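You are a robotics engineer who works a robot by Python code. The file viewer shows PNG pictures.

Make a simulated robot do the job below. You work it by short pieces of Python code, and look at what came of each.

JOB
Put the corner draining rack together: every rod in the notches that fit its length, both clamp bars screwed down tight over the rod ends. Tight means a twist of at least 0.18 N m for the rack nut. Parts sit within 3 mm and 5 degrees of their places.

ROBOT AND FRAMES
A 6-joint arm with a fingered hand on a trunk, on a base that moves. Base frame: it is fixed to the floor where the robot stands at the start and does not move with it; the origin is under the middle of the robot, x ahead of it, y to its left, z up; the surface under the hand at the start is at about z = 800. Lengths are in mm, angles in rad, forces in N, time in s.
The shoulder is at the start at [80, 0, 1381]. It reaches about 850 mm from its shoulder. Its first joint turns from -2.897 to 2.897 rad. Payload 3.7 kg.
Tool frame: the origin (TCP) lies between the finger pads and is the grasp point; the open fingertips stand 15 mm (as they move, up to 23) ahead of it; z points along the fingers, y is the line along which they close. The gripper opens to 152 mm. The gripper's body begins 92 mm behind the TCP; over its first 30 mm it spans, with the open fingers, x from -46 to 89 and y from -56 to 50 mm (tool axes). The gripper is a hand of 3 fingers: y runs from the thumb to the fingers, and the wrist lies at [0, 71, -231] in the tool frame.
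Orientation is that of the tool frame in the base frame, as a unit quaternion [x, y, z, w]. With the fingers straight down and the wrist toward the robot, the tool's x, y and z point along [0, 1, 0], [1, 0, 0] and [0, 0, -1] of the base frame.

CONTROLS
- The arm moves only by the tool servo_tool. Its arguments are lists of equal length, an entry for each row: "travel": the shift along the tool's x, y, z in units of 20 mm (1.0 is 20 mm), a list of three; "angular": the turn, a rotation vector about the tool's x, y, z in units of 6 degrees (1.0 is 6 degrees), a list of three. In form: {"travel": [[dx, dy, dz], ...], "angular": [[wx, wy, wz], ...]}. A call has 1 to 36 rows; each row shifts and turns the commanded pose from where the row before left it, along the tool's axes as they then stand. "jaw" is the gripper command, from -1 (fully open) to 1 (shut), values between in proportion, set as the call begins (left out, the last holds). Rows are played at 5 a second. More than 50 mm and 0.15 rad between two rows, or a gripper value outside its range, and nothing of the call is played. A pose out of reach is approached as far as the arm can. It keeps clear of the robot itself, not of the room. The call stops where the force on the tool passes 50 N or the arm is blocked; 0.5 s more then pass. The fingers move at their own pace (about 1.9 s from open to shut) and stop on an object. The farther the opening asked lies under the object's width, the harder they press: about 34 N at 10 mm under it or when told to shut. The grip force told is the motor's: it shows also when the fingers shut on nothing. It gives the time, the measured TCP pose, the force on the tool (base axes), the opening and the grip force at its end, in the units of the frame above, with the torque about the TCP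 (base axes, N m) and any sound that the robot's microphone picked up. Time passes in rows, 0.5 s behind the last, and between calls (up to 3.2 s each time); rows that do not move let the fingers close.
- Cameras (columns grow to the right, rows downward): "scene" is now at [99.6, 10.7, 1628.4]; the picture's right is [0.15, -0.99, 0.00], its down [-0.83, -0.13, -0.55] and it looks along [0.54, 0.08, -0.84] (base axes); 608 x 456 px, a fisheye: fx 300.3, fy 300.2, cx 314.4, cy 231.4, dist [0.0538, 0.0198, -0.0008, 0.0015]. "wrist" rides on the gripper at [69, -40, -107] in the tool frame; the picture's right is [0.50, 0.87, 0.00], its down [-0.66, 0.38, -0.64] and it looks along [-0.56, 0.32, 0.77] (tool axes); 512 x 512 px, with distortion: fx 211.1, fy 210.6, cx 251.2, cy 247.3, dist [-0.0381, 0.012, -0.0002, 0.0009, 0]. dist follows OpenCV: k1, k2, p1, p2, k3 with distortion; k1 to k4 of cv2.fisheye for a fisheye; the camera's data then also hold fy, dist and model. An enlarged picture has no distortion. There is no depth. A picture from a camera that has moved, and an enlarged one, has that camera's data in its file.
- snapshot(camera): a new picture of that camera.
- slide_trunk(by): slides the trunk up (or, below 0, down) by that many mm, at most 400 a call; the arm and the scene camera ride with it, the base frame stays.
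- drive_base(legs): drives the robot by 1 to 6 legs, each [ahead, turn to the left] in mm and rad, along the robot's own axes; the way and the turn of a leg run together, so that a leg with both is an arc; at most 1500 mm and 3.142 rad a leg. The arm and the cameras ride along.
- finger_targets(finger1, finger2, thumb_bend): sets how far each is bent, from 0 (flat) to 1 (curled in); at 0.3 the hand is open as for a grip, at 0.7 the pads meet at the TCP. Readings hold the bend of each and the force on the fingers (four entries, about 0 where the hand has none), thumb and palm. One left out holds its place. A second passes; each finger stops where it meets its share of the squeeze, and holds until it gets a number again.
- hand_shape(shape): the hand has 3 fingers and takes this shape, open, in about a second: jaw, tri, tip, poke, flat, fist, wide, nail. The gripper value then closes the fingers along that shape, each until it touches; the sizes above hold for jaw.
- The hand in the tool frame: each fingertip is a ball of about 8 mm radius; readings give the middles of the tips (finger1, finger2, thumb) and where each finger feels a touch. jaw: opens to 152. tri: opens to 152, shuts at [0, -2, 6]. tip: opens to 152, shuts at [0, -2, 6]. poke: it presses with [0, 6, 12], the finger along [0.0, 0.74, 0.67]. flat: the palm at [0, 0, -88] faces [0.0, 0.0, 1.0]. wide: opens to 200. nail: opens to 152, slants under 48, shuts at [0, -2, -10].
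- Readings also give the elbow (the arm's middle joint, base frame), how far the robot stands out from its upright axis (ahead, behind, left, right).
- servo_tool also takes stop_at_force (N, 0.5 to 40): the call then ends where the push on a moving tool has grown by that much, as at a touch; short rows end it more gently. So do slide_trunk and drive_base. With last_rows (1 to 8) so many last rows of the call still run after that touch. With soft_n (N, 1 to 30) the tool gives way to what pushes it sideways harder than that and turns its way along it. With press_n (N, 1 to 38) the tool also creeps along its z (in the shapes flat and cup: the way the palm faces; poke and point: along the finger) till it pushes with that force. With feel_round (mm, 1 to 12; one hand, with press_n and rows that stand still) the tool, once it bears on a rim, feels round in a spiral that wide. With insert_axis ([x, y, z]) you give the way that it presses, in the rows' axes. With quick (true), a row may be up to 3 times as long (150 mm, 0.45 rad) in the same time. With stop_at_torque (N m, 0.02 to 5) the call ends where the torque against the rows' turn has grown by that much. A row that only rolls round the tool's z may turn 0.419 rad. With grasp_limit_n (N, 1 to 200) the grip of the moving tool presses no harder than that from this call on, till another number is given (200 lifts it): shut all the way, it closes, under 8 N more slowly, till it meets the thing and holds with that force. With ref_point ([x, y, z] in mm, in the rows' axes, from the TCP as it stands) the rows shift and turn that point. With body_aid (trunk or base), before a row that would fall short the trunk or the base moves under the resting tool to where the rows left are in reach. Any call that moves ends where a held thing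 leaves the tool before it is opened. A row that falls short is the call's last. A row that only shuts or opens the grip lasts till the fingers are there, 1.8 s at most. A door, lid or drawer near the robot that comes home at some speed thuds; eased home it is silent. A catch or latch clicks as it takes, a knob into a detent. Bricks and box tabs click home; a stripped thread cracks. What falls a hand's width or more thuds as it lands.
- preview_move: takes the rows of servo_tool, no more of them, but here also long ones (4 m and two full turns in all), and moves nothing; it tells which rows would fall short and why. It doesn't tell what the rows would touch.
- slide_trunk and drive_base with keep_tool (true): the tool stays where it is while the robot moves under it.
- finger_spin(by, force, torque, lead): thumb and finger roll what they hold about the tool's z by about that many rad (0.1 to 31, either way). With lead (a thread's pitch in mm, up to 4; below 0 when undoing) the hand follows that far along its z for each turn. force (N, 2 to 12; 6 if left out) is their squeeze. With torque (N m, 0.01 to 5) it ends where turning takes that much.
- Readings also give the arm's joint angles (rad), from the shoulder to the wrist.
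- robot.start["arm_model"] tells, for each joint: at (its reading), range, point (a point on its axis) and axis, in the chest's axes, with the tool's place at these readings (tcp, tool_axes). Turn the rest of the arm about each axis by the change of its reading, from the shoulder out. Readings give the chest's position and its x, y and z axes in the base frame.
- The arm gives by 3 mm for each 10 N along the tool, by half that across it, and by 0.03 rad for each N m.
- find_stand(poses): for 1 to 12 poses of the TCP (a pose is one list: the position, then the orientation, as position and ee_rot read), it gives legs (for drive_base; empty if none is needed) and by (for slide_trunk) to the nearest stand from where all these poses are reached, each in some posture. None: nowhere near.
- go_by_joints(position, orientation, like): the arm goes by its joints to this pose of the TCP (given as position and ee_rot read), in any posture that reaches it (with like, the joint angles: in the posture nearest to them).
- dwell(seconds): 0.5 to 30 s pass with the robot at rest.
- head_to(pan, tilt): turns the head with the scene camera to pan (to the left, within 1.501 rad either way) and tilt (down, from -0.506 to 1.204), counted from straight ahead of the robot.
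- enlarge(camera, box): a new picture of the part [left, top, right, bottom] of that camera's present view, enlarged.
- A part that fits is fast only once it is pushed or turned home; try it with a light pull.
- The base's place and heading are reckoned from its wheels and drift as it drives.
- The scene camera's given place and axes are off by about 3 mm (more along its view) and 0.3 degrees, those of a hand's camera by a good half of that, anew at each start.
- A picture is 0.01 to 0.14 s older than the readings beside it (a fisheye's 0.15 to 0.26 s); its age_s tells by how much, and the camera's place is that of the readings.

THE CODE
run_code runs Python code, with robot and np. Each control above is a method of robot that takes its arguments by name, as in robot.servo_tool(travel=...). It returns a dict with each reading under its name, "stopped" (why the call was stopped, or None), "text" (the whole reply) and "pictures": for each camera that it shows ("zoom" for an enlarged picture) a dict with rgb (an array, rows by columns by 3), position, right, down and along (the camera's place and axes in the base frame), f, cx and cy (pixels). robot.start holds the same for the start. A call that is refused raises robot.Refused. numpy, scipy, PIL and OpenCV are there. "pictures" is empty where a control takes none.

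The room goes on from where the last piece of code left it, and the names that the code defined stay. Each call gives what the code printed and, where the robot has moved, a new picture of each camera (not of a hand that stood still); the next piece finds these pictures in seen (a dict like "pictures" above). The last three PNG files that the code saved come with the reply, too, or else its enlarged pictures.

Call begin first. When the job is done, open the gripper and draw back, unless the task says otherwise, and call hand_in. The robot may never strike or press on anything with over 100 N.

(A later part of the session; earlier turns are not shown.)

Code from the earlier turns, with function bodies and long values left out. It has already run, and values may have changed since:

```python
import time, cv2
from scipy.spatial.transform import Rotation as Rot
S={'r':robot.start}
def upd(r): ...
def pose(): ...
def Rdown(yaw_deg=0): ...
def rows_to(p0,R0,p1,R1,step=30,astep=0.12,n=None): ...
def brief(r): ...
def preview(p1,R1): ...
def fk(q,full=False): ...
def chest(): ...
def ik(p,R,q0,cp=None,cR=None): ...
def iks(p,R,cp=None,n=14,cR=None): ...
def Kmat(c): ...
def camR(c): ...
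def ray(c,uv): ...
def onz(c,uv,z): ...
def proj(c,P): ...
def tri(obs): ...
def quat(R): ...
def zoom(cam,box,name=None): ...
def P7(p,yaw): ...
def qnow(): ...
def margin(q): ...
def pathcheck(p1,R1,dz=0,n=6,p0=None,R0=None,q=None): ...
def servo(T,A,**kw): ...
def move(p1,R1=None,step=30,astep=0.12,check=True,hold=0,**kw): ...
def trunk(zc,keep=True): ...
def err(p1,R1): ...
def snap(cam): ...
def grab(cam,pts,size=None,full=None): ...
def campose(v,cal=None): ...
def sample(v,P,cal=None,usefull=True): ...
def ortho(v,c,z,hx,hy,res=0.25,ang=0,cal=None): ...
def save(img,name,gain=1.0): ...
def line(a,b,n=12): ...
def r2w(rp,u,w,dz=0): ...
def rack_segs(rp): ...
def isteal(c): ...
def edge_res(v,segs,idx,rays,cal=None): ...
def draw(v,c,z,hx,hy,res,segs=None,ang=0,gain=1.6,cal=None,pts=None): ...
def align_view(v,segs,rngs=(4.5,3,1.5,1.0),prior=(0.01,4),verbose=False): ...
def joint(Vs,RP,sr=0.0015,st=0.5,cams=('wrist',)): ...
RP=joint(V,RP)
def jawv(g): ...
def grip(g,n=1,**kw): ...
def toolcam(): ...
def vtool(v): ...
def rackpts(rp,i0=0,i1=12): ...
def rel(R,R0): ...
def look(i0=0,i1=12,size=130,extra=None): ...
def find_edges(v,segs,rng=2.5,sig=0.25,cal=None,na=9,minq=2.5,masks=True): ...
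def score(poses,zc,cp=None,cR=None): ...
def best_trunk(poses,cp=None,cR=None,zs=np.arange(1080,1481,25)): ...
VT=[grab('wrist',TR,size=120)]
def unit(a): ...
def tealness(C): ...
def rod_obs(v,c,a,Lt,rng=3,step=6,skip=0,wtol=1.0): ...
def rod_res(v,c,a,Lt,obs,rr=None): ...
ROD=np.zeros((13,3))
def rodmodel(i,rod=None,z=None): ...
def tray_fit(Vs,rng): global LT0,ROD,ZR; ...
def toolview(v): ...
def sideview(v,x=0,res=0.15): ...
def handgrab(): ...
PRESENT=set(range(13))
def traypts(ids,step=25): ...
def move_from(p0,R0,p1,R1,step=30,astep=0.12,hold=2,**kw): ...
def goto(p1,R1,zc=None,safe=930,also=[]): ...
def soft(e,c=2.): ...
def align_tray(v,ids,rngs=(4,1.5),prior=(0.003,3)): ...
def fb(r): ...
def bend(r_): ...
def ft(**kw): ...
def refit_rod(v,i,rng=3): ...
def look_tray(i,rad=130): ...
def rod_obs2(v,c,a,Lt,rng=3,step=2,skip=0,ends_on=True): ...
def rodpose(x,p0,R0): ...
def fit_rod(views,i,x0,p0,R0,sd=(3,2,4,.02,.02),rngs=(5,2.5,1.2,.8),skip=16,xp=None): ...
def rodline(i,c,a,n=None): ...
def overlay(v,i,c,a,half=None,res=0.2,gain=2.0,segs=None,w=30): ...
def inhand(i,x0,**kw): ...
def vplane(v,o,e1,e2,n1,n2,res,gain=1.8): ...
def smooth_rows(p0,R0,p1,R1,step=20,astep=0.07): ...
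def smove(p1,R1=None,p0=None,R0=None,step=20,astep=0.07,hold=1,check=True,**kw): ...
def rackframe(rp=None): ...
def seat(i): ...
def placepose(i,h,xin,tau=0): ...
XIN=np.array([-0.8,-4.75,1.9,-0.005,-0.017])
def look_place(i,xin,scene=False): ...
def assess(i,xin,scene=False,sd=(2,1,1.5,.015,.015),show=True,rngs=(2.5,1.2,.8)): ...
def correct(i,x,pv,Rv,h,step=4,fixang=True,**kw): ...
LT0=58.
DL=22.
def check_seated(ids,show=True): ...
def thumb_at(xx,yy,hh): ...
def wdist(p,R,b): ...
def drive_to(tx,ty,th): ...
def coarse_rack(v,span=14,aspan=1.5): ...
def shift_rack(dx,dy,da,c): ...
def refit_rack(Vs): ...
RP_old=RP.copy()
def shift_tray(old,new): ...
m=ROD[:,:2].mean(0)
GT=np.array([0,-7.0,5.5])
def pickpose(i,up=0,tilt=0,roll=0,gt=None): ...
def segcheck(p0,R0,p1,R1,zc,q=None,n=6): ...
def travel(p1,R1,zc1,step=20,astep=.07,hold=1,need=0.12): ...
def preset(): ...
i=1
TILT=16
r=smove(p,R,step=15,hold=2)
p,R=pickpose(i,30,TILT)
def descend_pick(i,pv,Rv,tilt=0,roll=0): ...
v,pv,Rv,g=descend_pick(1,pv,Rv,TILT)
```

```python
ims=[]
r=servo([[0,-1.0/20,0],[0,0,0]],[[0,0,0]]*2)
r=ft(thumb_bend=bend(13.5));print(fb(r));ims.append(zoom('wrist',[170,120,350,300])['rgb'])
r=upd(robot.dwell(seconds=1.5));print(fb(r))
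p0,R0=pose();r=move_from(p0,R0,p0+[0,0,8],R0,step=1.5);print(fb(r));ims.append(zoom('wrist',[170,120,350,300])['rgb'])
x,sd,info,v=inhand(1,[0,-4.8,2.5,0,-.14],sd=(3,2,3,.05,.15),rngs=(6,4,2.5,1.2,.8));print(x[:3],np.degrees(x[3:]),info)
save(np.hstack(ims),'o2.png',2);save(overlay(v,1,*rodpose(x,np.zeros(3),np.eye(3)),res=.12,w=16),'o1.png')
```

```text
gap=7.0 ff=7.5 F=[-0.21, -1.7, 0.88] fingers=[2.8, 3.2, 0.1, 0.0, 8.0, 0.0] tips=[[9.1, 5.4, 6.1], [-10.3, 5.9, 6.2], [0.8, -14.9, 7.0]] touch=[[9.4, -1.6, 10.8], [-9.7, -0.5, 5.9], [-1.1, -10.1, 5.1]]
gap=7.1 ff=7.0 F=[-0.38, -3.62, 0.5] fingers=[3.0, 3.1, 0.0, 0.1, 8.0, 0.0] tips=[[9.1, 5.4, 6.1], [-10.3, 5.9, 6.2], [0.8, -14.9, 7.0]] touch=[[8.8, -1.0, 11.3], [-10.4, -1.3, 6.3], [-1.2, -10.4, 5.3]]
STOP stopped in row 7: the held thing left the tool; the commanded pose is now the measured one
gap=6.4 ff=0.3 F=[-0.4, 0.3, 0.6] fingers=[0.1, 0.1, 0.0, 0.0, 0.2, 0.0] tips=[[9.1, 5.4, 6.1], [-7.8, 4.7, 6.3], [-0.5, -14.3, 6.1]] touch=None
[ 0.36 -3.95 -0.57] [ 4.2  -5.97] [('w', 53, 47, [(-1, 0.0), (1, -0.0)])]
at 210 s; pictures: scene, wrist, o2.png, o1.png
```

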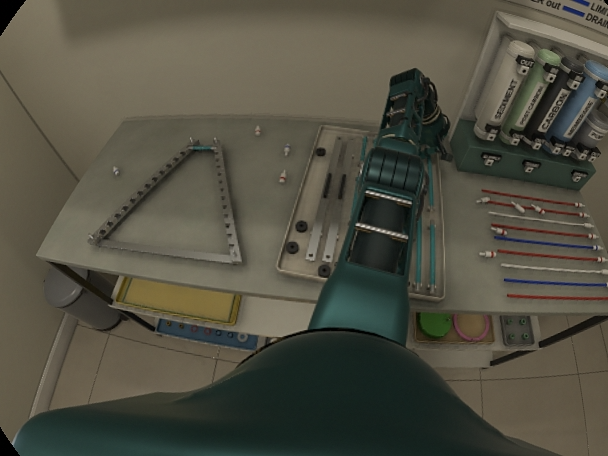

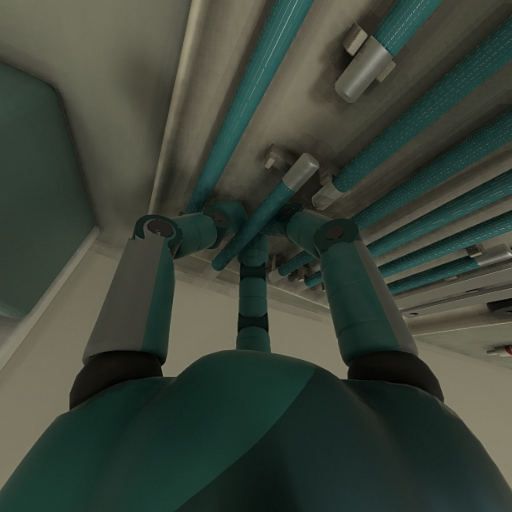

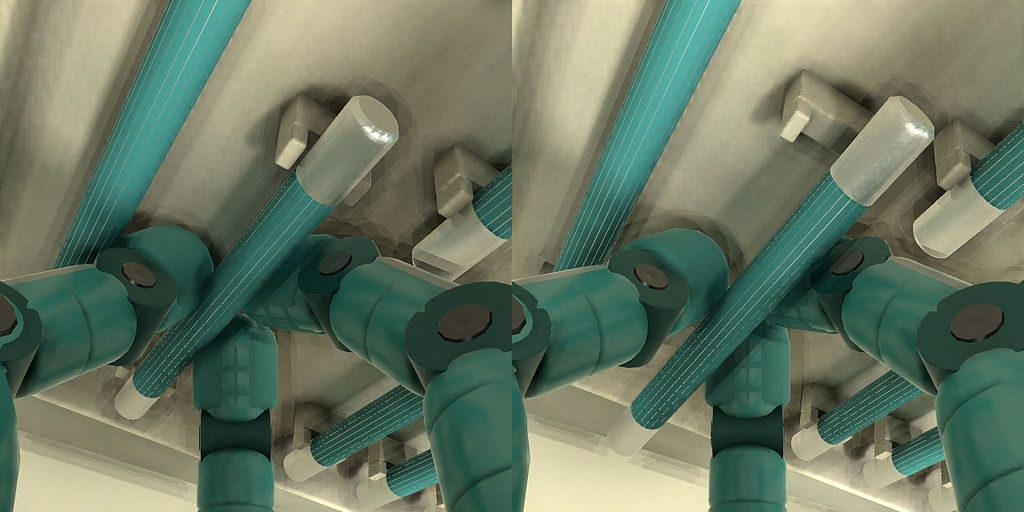

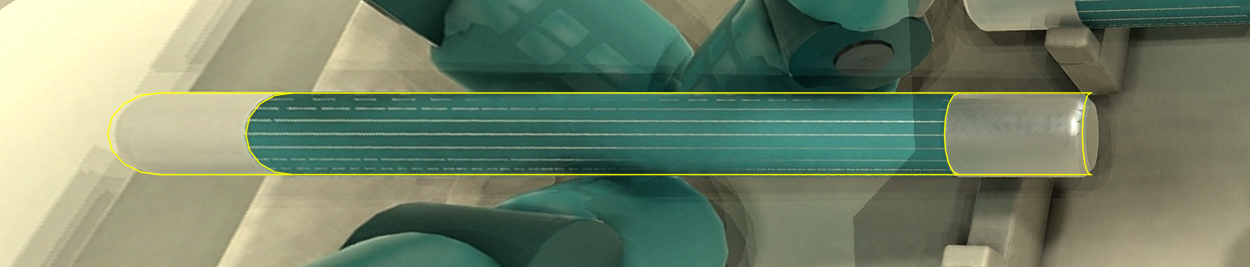

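```python
PRESENT.discard(1)
p0,R0=pose();r=smove(p0+[0,0,25],step=5);print(fb(r))
x,sd,info,v=inhand(1,x,sd=(3,2,3,.05,.1),rngs=(6,4,2.5,1.2,.8));print(x[:3],np.degrees(x[3:]),info)
r=smove([740,-130,885],Rdown(90),step=12,astep=.035);print(brief(r))
x,sd,info,v=inhand(1,x,sd=(3,2,3,.05,.1),rngs=(6,4,2.5,1.2,.8));print(x[:3],np.degrees(x[3:]),info)
save(overlay(v,1,*rodpose(x,np.zeros(3),np.eye(3)),res=.12,w=16),'o1.png')
```

```text
gap=5.8 ff=0.1 F=[-0.6, -0.1, -1.2] fingers=[0.0, 0.1, 0.0, 0.0, 0.2, 0.1] tips=[[9.1, 5.4, 6.1], [-7.8, 4.7, 6.3], [-0.5, -14.3, 6.1]] touch=None
[ 1.52 -4.67 -2.76] [ 3.36 -6.97] [('w', 51, 51, [(-1, 0.01), (1, -0.0)])]
t=214.5 pos=[739.2, -129.9, 883.5] q=[0.002, 1.0, 0.002, 0.0] F=[-0.4, 0.6, 0.0] T=[-0.04, -0.04, 0.02] gap=5.9 ff=0.4 stop=None
[ 2.46 -6.26 -3.38] [ 0.51 -6.28] [('w', 45, 33, [(-1, 0.0), (1, -0.0)])]
at 215 s; pictures: scene, wrist, o1.png
```

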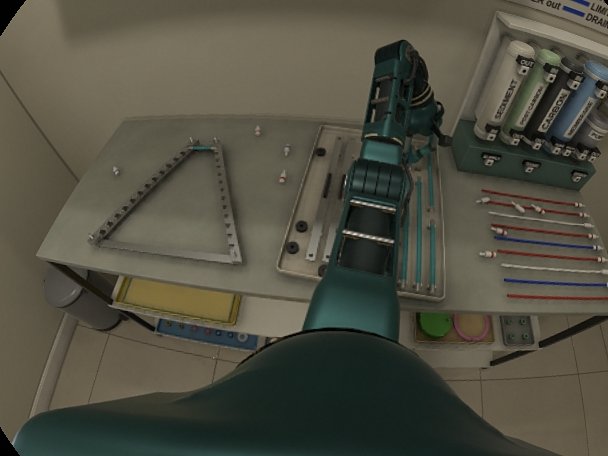

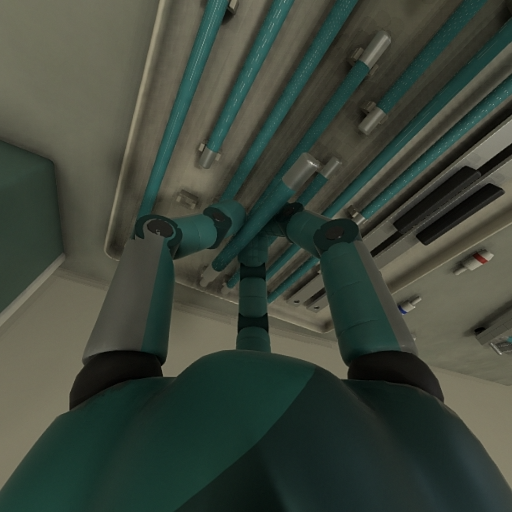

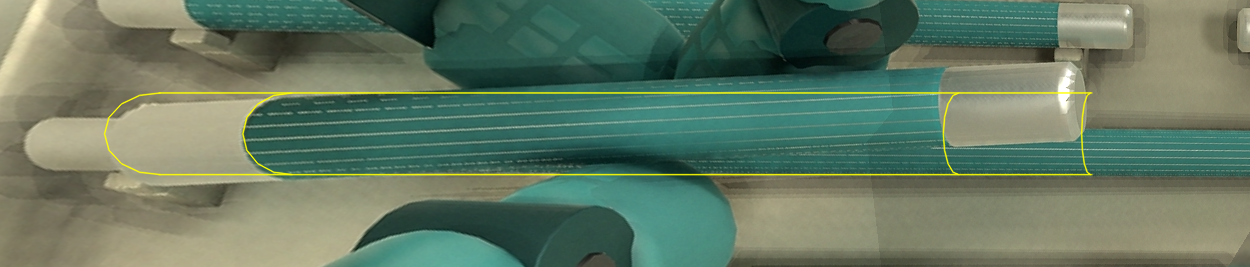

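```python
Rm=Rdown(160)@Rot.from_euler('x',10,degrees=True).as_matrix()
r=travel([700,280,885],Rm,1100);print(brief(r),r['elbow'],r['joint angles'])
x,sd,info,v=inhand(1,[1,-4.3,-1.5,.06,-.11],sd=(3,2,3,.05,.1),rngs=(6,4,2.5,1.2,.8));print(x[:3],np.degrees(x[3:]),sd,info)
save(overlay(v,1,*rodpose(x,np.zeros(3),np.eye(3)),res=.12,w=16),'o1.png')
for t in (10,12,14): print(t,score([placepose(1,3,x,t),placepose(1,45,x,t)],1100))
```

```text
t=219.7 pos=[698.4, 282.7, 884.4] q=[-0.571, 0.816, -0.072, 0.049] F=[-0.2, -0.2, -0.4] T=[-0.03, -0.04, 0.03] gap=5.8 ff=0.3 stop=None [416.3, 179.6, 963.3] [-0.646, 1.056, 0.0, 1.19, -0.707, -1.655, -2.419]
[ 1.43 -4.71 -2.89] [ 3.03 -6.87] [0.44 0.27 0.81 0.   0.01] [('w', 54, 54, [(-1, 0.0), (1, -0.0)])]
10 0.34786349565068647
12 0.39819486942269816
14 0.4391774301261508
at 220 s; pictures: scene, wrist, o1.png
```

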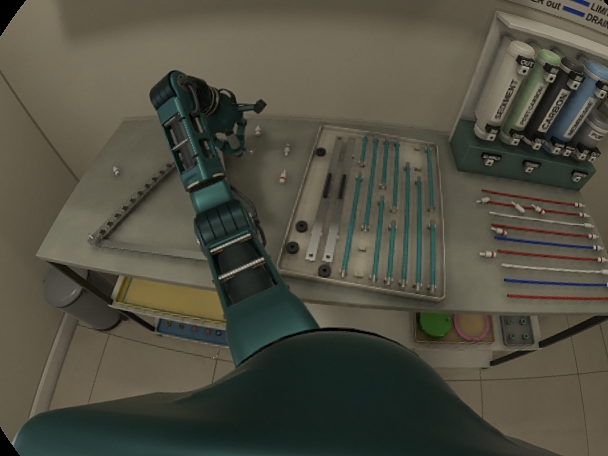

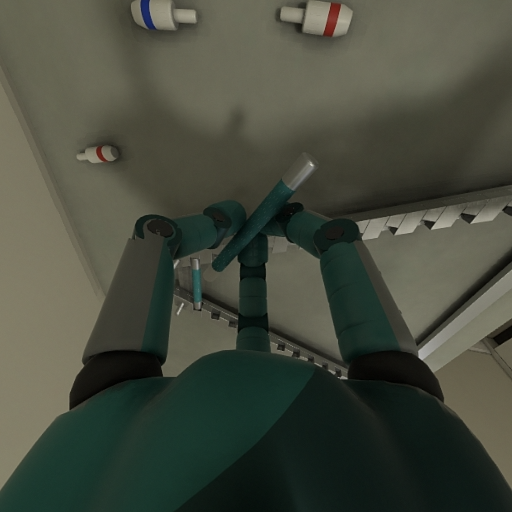

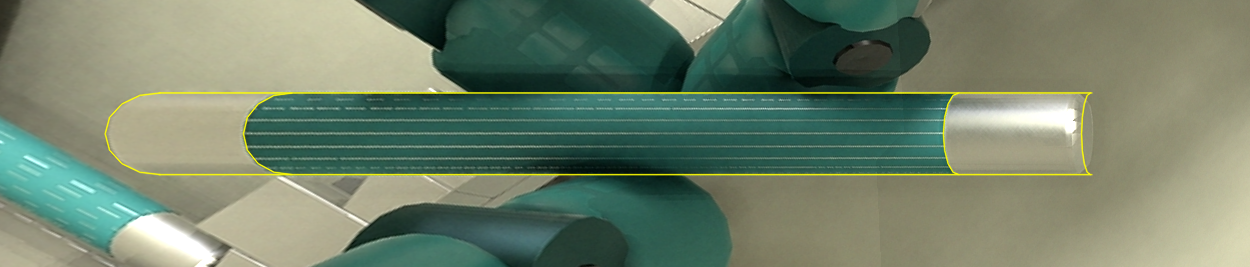

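```python
TAU=12
p,R=placepose(1,50,x,TAU);r=smove(p,R,step=15,astep=.05)
p,R=placepose(1,20,x,TAU);r=smove(p,R,step=8,hold=2)
x,pv,Rv,d,al,vs=assess(1,x,sd=(3,2,3,.05,.05),rngs=(4,2.5,1.2,.8))
r=ft(thumb_bend=bend(14.8));print(fb(r))
x[2]+=3
x,pv,Rv,d,al,vs=assess(1,x,sd=(3,2,3,.05,.05),rngs=(4,2.5,1.2,.8))
```

```text
q [(35, 0.056)] inhand [ 1.07 -4.34 -2.21] [ 3.25 -6.27] sd [0.58 0.35 1.07] [('w', 50, 44, [(-1, 0.01), (1, -0.0)])]
  rod vs seat: along 0.45 toward robot -0.77 height 19.55 | right end: near -0.80 h 19.01 | left end: near -0.75 h 20.10
gap=8.0 ff=0.1 F=[-0.24, 0.39, -0.2] fingers=[0.1, 0.1, 0.0, 0.0, 0.1, 0.0] tips=[[9.1, 5.4, 6.1], [-8.4, 4.4, 5.9], [0.2, -15.2, 6.4]] touch=None
q [(36, 0.052)] inhand [ 1.47 -5.31 -0.21] [ 0.23 -0.23] sd [0.32 0.2  0.62] [('w', 35, 35, [(-1, -0.0), (1, 0.0)])]
  rod vs seat: along 0.61 toward robot -2.14 height 17.79 | right end: near -6.25 h 12.14 | left end: near 1.96 h 23.44
at 225 s; pictures: scene, wrist, o1.png
```

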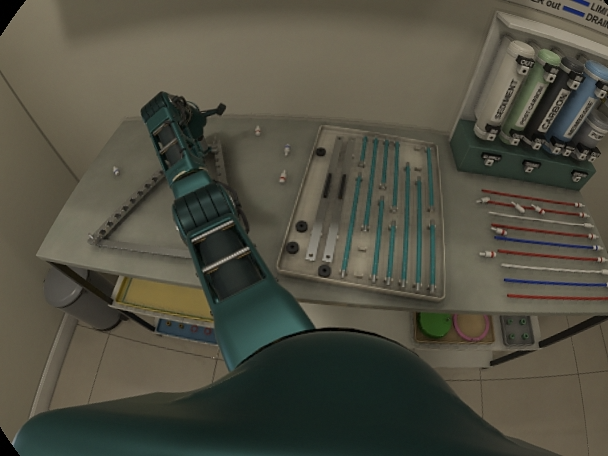

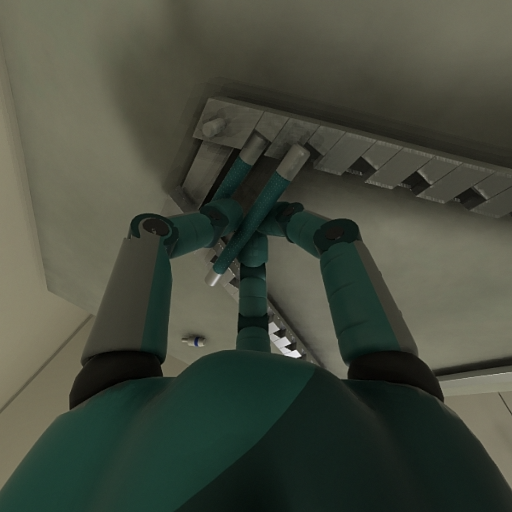

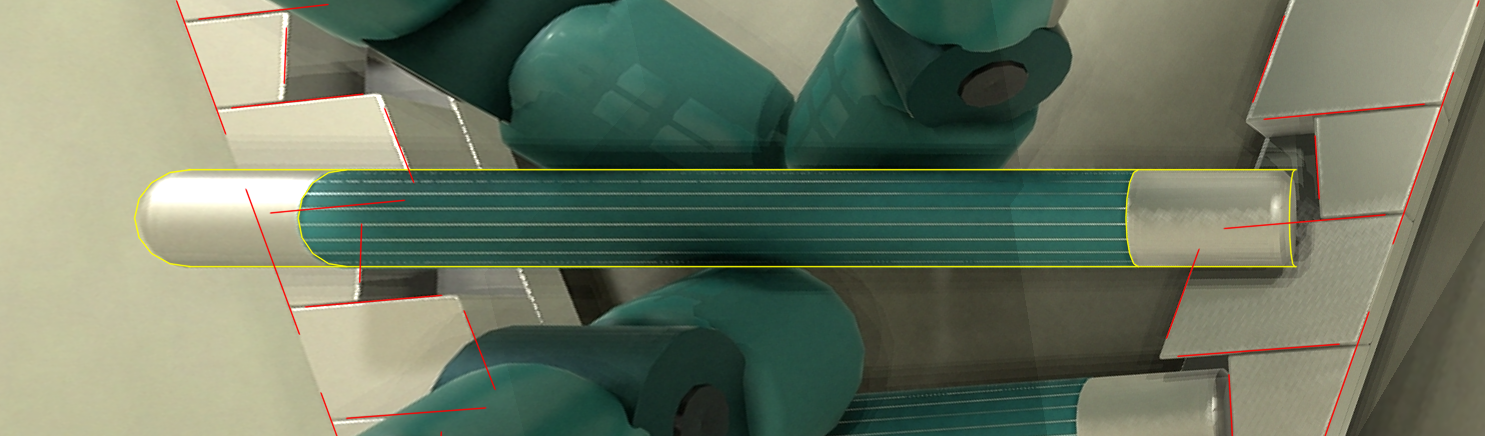

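```python
def aim(i,x,pv,Rv,h,tau,step=4,**kw):
    p1,R1=placepose(i,h,x,tau);hl=(LT0+DL*i+31.6)/2
    c,a=rodpose(x,pv,Rv)
    if np.linalg.norm(np.cross(a,rackframe()[:,0]))*hl<0.4: R1=Rv;p1=seat(i)+[0,0,h]-R1@x[:3]
    return move_from(pv,Rv,p1,R1,step=step,astep=.03,hold=2,**kw)
r=aim(1,x,pv,Rv,17,TAU)
x,pv,Rv,d,al,vs=assess(1,x)
r=aim(1,x,pv,Rv,11.5,TAU)
x,pv,Rv,d,al,vs=assess(1,x)
```

```text
q [(32, 0.045)] inhand [ 1.25 -5.22  0.24] [0.32 0.16] sd [0.26 0.16 0.51] [('w', 36, 36, [(-1, -0.0), (1, 0.0)])]
  rod vs seat: along -1.00 toward robot 0.45 height 17.09 | right end: near 0.48 h 16.70 | left end: near 0.43 h 17.48
q [(34, 0.05)] inhand [ 1.37 -5.35  0.04] [0.28 0.05] sd [0.26 0.16 0.51] [('w', 36, 36, [(-1, 0.0), (1, -0.0)])]
  rod vs seat: along -0.07 toward robot -0.88 height 11.58 | right end: near -0.90 h 11.27 | left end: near -0.86 h 11.90
at 228 s; pictures: scene, wrist, o1.png
```

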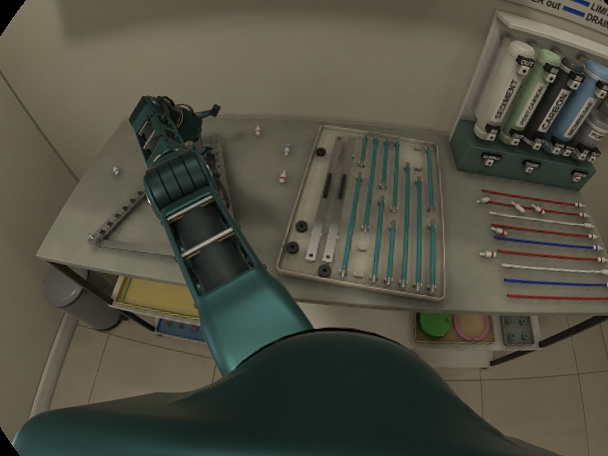

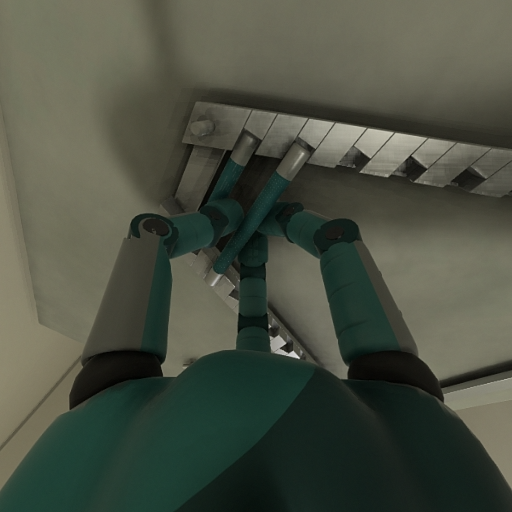

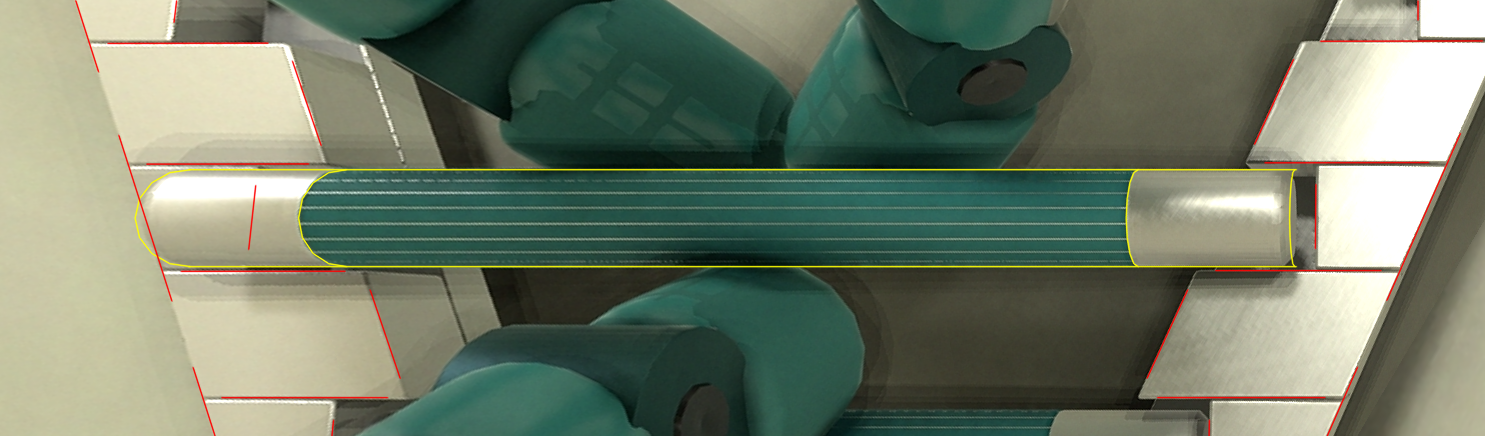

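```python
r=aim(1,x,pv,Rv,6,TAU,step=2,stop_at_force=2.5);print(fb(r))
x,pv,Rv,d,al,vs=assess(1,x)
ims=[zoom('wrist',[180,120,350,290])['rgb']]
if abs(d[0])<1.1 and d[2]>-7.6:
    r=ft(finger1=bend(18),finger2=bend(18));print(fb(r));ims.append(zoom('wrist',[180,120,350,290])['rgb'])
    vs=look_place(1,x);xs,sdv,info=fit_rod(vs,1,[0,0,-1,0,0],seat(1),rackframe(),sd=(2,1,3,.01,.03),rngs=(3,2,1.2,.8),skip=14);print('after opening',xs[:3],np.degrees(xs[3:]),info)
save(np.hstack(ims),'o2.png',2)
```

```text
gap=8.0 ff=0.1 F=[0.32, 0.09, -0.43] fingers=[0.1, 0.2, 0.1, 0.0, 0.4, 0.0] tips=[[9.1, 5.4, 6.1], [-8.4, 4.4, 5.9], [0.2, -15.2, 6.4]] touch=[None, None, [0.2, -18.3, 3.4]]
q [(32, 0.051)] inhand [ 1.29 -5.31  0.2 ] [0.33 0.16] sd [0.28 0.17 0.54] [('w', 45, 45, [(-1, 0.0), (1, -0.0)])]
  rod vs seat: along 0.44 toward robot 0.23 height 5.47 | right end: near 0.25 h 5.09 | left end: near 0.21 h 5.86
gap=13.9 ff=0.5 F=[0.03, 0.11, 0.08] fingers=[0.1, 0.1, 0.1, 0.0, 0.4, 0.1] tips=[[14.7, 9.5, 6.1], [-14.7, 9.1, 6.7], [0.2, -15.2, 6.4]] touch=[None, None, [-0.1, -14.1, 3.1]]
after opening [ 0.55  0.57 -3.47] [-0.09  0.39] [('w', 55, 55, [(-1, 0.0), (1, -0.0)])]
at 230 s; pictures: scene, wrist, o1.png, o2.png
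```

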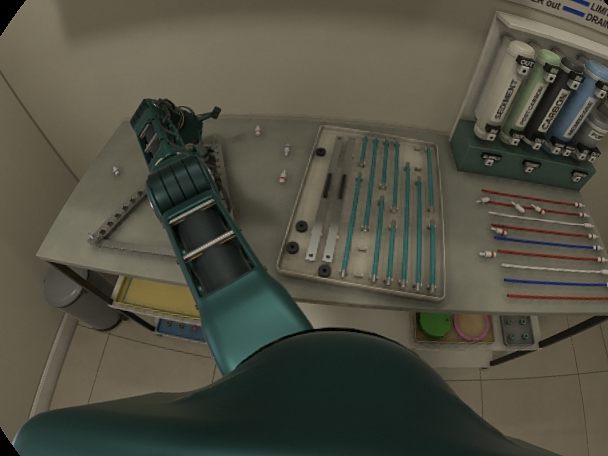

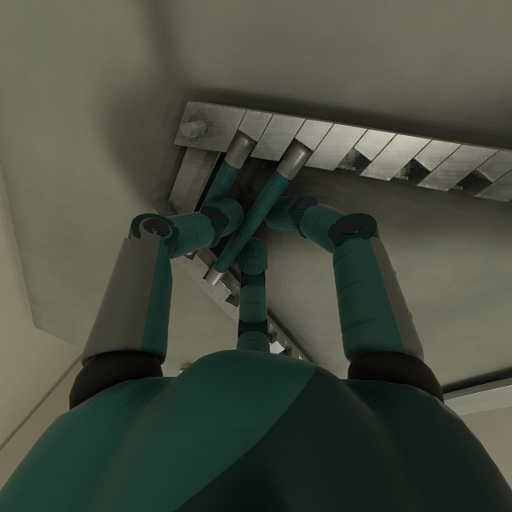

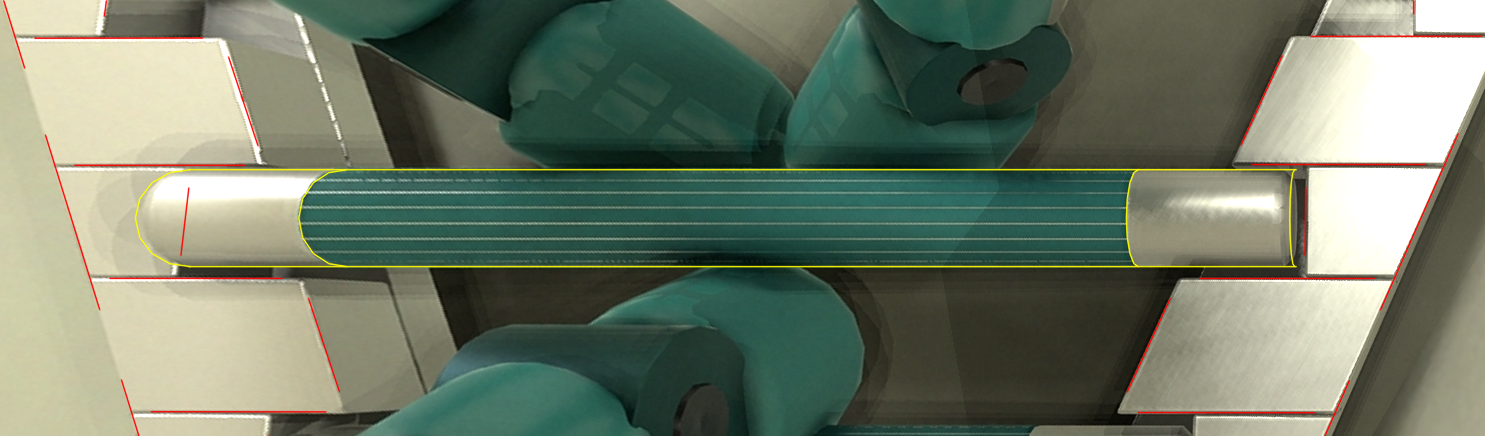

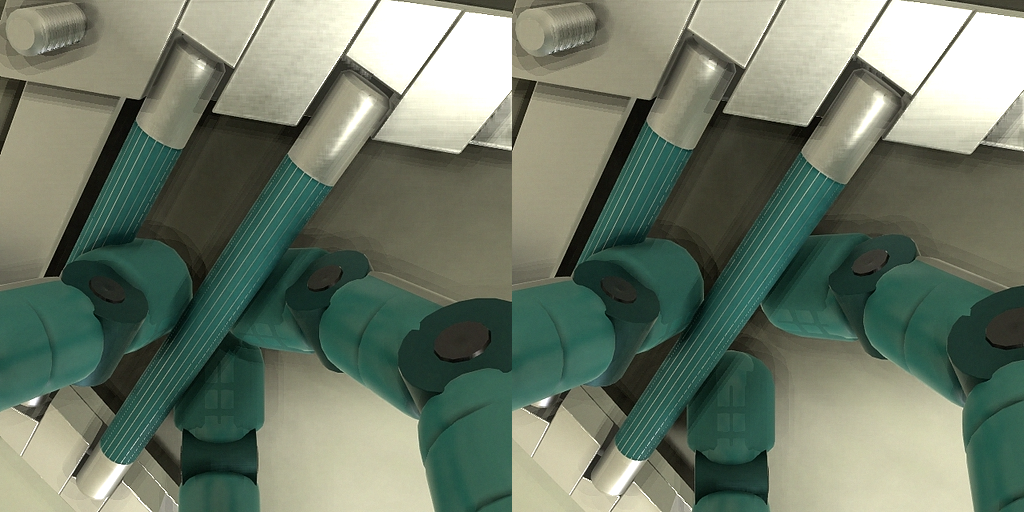

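```python
def rodnow(i,x0=[0,0,-1,0,0],skip=14):
    vs=look_place(i,[0,-5,5,0,0]);xs,sdv,info=fit_rod(vs,i,x0,seat(i),rackframe(),sd=(2,1,3,.01,.03),rngs=(3,2,1.2,.8),skip=skip);print('rod',i,'vs seat',xs[:3],np.degrees(xs[3:]),info);return xs,vs
F=rackframe();ims=[]
p0,R0=pose()
for dy,dz in ((-1.5,2.0),(-1.5,2.5)):
    r=move_from(p0,R0,p0+F[:,1]*dy+[0,0,dz],R0,step=1.2,hold=2);print(fb(r));xs,vs=rodnow(1);ims.append(zoom('wrist',[180,120,350,290])['rgb'])
save(np.hstack(ims),'o2.png',2)
```

```text
gap=15.7 ff=0.1 F=[0.53, 0.11, 0.09] fingers=[0.1, 0.1, 0.1, 0.1, 0.4, 0.0] tips=[[16.5, 10.0, 5.7], [-16.3, 10.2, 6.0], [0.0, -15.7, 7.1]] touch=[None, None, [-0.1, -7.8, 5.4]]
rod 1 vs seat [-0.97  1.13  2.12] [0.34 1.86] [('w', 45, 38, [(-1, -0.01), (1, 0.0)])]
gap=15.8 ff=0.0 F=[-0.32, -0.37, -0.08] fingers=[0.1, 0.0, 0.0, 0.0, 0.3, 0.0] tips=[[16.5, 10.0, 5.7], [-16.4, 9.3, 7.2], [0.0, -16.3, 5.8]] touch=[None, None, [0.0, -7.8, 8.4]]
rod 1 vs seat [ 0.56 -0.82 -0.25] [ 0.13 -0.24] [('w', 46, 43, [(-1, -0.0), (1, 0.0)])]
at 233 s; pictures: scene, wrist, o2.png
```

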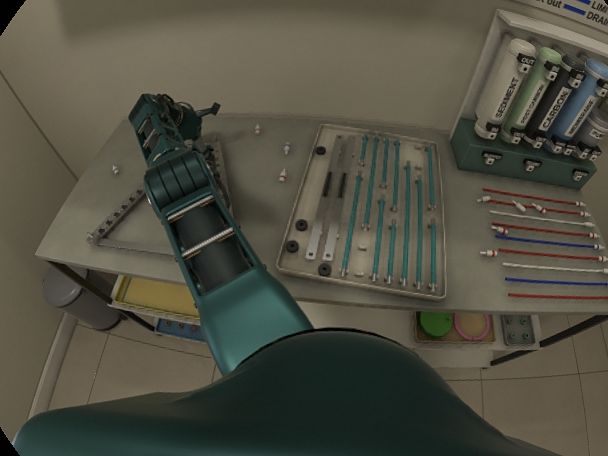

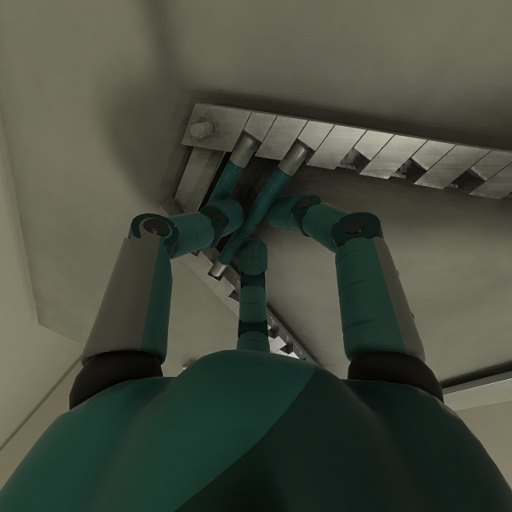

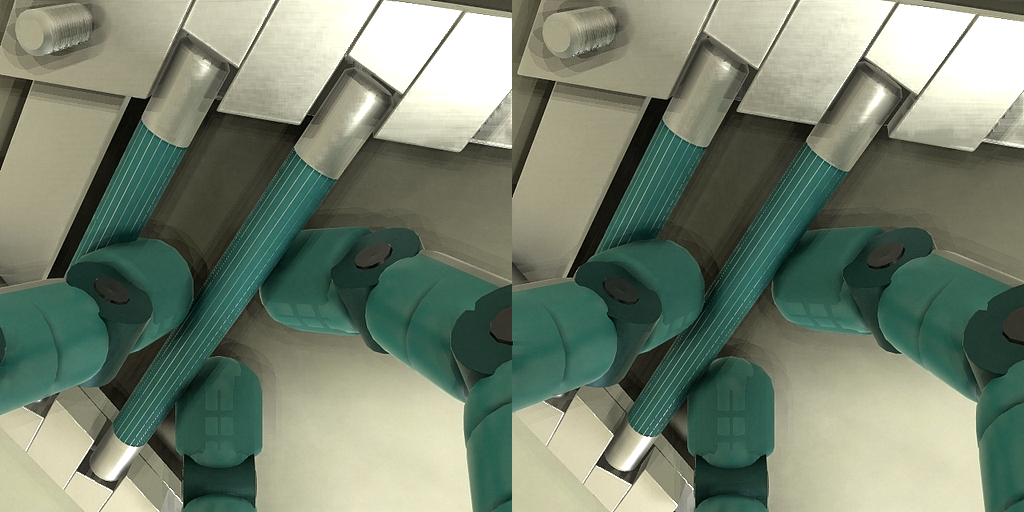

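```python
r=ft(finger1=bend(23),finger2=bend(23))
p0,R0=pose();r=move_from(p0,R0,p0+[0,0,4],R0,step=2,hold=0);r=smove(p0+[0,0,45],R0,step=8,hold=2)
v=check_seated([0,1])
r=preset();print(fb(r))
i=2;TILT=16
p,R=pickpose(i,75,TILT);r=travel(p,R,1100,step=35,astep=.12);print(brief(r),r['elbow'])
p,R=pickpose(i,30,TILT);r=smove(p,R,step=15,hold=2);print(brief(r),r['joint angles'])
v=look_tray(i);print(v['q'],v['adj'][3:],np.degrees(v['adj'][:3]));print(ROD[i].copy(),refit_rod(v,i),ROD[i]);pv,Rv=vtool(v);p,R=pickpose(i,30,TILT);print('err',pv-p,rel(Rv,R))
save(overlay(v,i,*rodmodel(i),res=.15,w=50),'o2.png')
```

```text
rod 0 offset [ 0.57 -0.63 -3.62] [-0.11  2.27] [('w', 75, 67, [(-1, -0.06), (1, 0.05)])]
rod 1 offset [ 0.58  0.15 -0.25] [-0.2  -0.21] [('w', 113, 111, [(-1, 0.01), (1, -0.01)])]
gap=12.4 ff=0.0 F=[-0.22, 0.01, 0.27] fingers=[0.0, 0.0, 0.0, 0.0, 0.0, 0.1] tips=[[10.0, 6.8, 6.7], [-9.9, 6.2, 6.7], [-0.9, -19.9, 6.9]] touch=None
t=242.1 pos=[816.2, -20.4, 899.7] q=[0.023, 0.99, -0.002, 0.14] F=[0.2, -0.1, 0.2] T=[-0.03, -0.03, 0.0] gap=11.3 ff=0.0 stop=None [506.2, 27.7, 1044.1]
t=243.5 pos=[817.8, -17.0, 851.9] q=[0.018, 0.99, -0.002, 0.139] F=[-0.9, -0.2, -0.4] T=[-0.03, -0.02, -0.02] gap=11.3 ff=0.0 stop=None [-0.099, 1.237, 0.0, 0.677, -0.738, -1.712, -1.506]
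(72, 0.06, [-0.0, 0.0]) [-0.35 -1.1   0.21] [0.   0.01 0.04]
[818.6  -27.17  -0.04] (38, 1) [818.8  -27.05  -0.04]
err [-0.34  1.98 -0.88] [0.08 0.01 0.19]
at 244 s; pictures: scene, wrist, o1.png, o2.png
```

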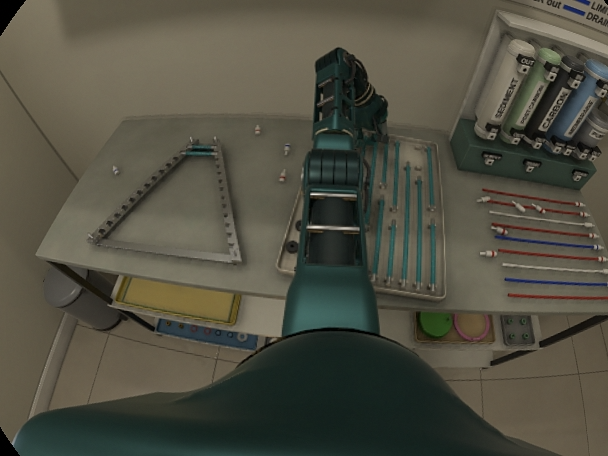

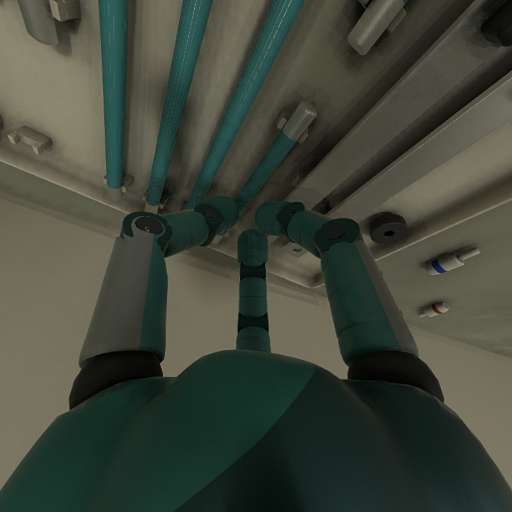

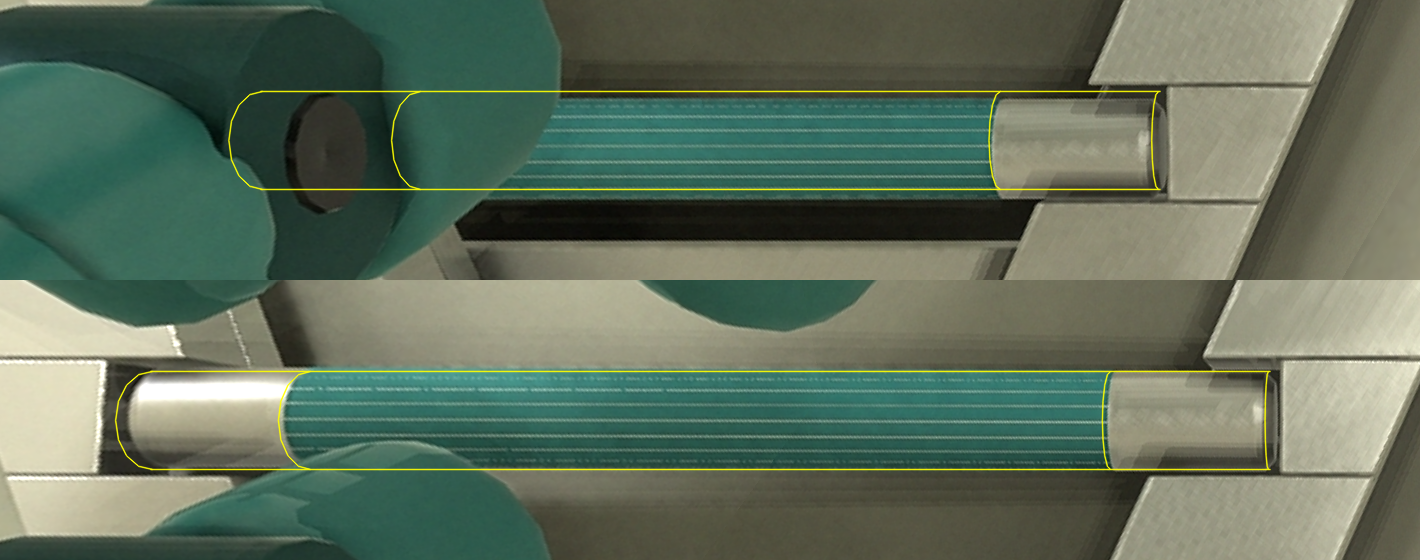

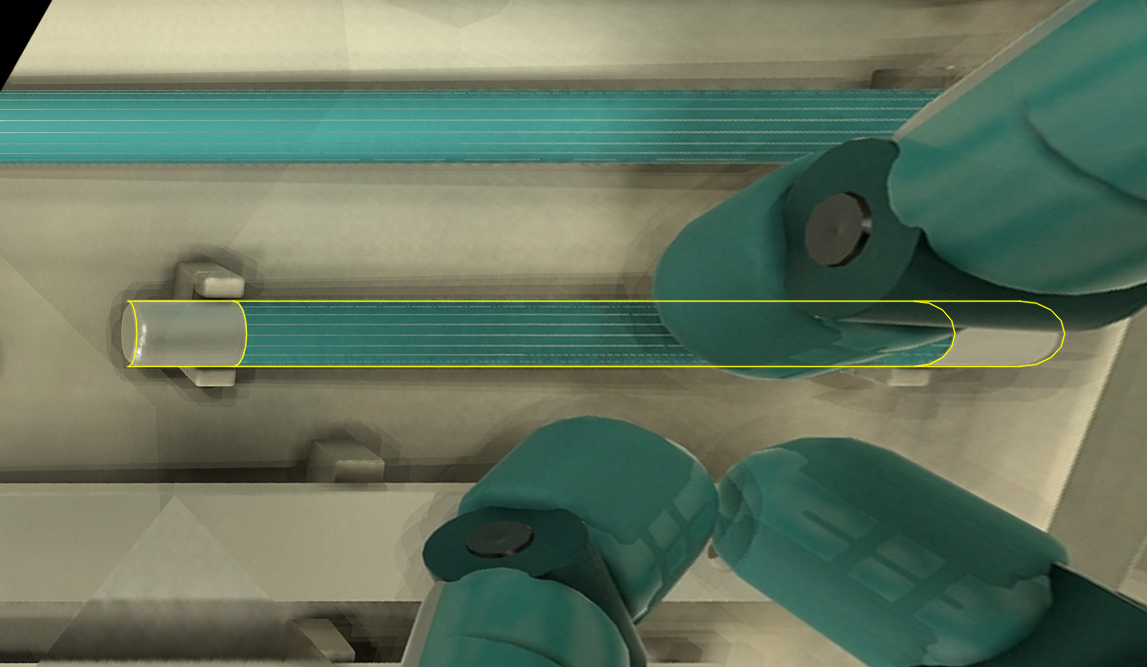

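```python
def grid(im,c,hx,hy,res,step=10):
    im=im.copy()
    for b in np.arange(-hy//step*step,hy+1,step): cv2.line(im,(int((hy-b)/res),0),(int((hy-b)/res),im.shape[0]),(255,255,0) if b else (255,0,0),1)
    for a in np.arange(-hx//step*step,hx+1,step): cv2.line(im,(0,int((hx-a)/res)),(im.shape[1],int((hx-a)/res)),(255,255,0) if a else (255,0,0),1)
    return im
ang=np.radians(-2.5)
rows=[]
for zz in (819,):
    rows.append(np.hstack([grid(draw(VT[k],[485,35],zz,35,60,0.18,None,ang,gain=1.7),0,35,60,.18) for k in (0,2)]))
    rows.append(np.hstack([grid(draw(VT[k],[485,35],zz,35,60,0.18,None,ang,gain=1.7),0,35,60,.18) for k in (1,3)]))
save(np.vstack(rows),'o1.png')
print([campose(v)[0] for v in VT])
```

```text
[array([ 530.17, -101.2 , 1033.7 ]), array([ 449.46, -198.22, 1037.65]), array([ 481.28,  -40.1 , 1036.49]), array([ 660.56,  -67.77, 1037.89]), array([ 627.31, -182.69, 1038.08])]
at 244 s; pictures: o1.png
```

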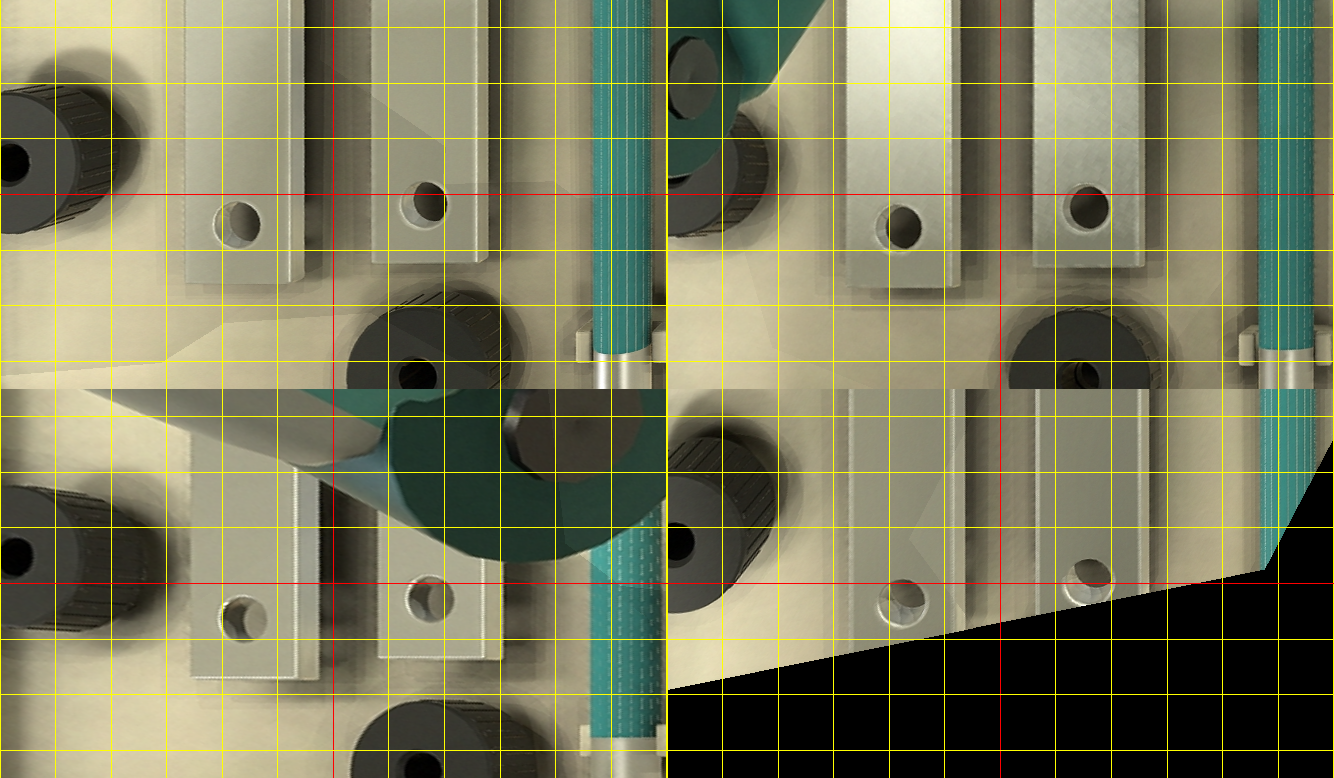

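```python
def preset():
    r=ft(finger1=bend(8),finger2=bend(8),thumb_bend=bend(19.5));return r
r=preset();print(fb(r))
v,pv,Rv,g=descend_pick(2,pv,Rv,TILT)
def close_lift(i,cmd=14.2,pitch0=0,lift=8):
    ims=[zoom('wrist',[170,120,350,300])['rgb']]
    r=ft(thumb_bend=bend(cmd));print('closed',fb(r))
    p0,R0=pose();r=move_from(p0,R0,p0+[0,0,lift],R0,step=1.6);print('lifted',fb(r))
    if r['stopped']:
        p1,_=pose();r=move_from(p1,R0,np.r_[p1[:2],p0[2]+lift],R0,step=1.6)
    ims.append(zoom('wrist',[170,120,350,300])['rgb'])
    x,sd,info,v=inhand(i,[0,-4.8,1.5,0,pitch0],sd=(3,2,3,.04,.08),rngs=(6,4,2.5,1.2,.8));print(x[:3],np.degrees(x[3:]),info)
    save(np.hstack(ims),'o2.png',2);save(overlay(v,i,*rodpose(x,np.zeros(3),np.eye(3)),res=max(.12,(LT0+DL*i+70)/1500),w=16),'o1.png')
    return x
x=close_lift(2,pitch0=-.12)
```

```text
gap=12.1 ff=0.1 F=[-0.01, -0.04, -0.19] fingers=[0.1, 0.0, 0.0, 0.1, 0.0, 0.0] tips=[[7.7, 4.1, 6.9], [-7.0, 4.6, 6.1], [0.5, -22.0, 6.1]] touch=None
(60, 0.07, [-0.0]) err at +13 [-0.56 -1.36 -0.34] [0.04 0.1  0.18]
gap=11.3 ff=1.3 F=[-0.06, 0.82, 1.84] fingers=[1.4, 0.0, 0.1, 0.1, 0.9, 0.1] tips=[[7.4, 4.1, 5.9], [-7.2, 3.9, 6.0], [-0.5, -20.7, 6.0]] touch=[[23.6, 18.8, -3.6], None, [1.6, -34.0, 0.5]]
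(58, 0.04, [0.0]) rod centre in tool [-0.89 -6.88  6.58]
closed gap=7.4 ff=6.0 F=[-0.4, -0.03, 1.15] fingers=[1.7, 4.9, 0.1, 0.0, 4.8, 0.0] tips=[[7.4, 4.1, 5.9], [-6.9, 4.4, 6.5], [-0.5, -17.4, 6.2]] touch=[[24.9, 19.5, -2.5], [-5.3, -1.7, 6.0], [-0.8, -10.7, 4.9]]
lifted gap=7.4 ff=2.2 F=[-0.06, -0.19, -0.34] fingers=[0.0, 2.6, 0.0, 0.0, 2.1, 0.1] tips=[[8.3, 3.7, 7.0], [-6.9, 4.4, 6.5], [-0.5, -17.4, 6.2]] touch=[None, [-4.0, -0.2, 5.2], [-2.2, -10.2, 3.0]]
[-1.13 -6.02  3.17] [  8.01 -20.03] [('w', 62, 59, [(-1, -0.0), (1, 0.0)])]
at 250 s; pictures: scene, wrist, o2.png, o1.png
```

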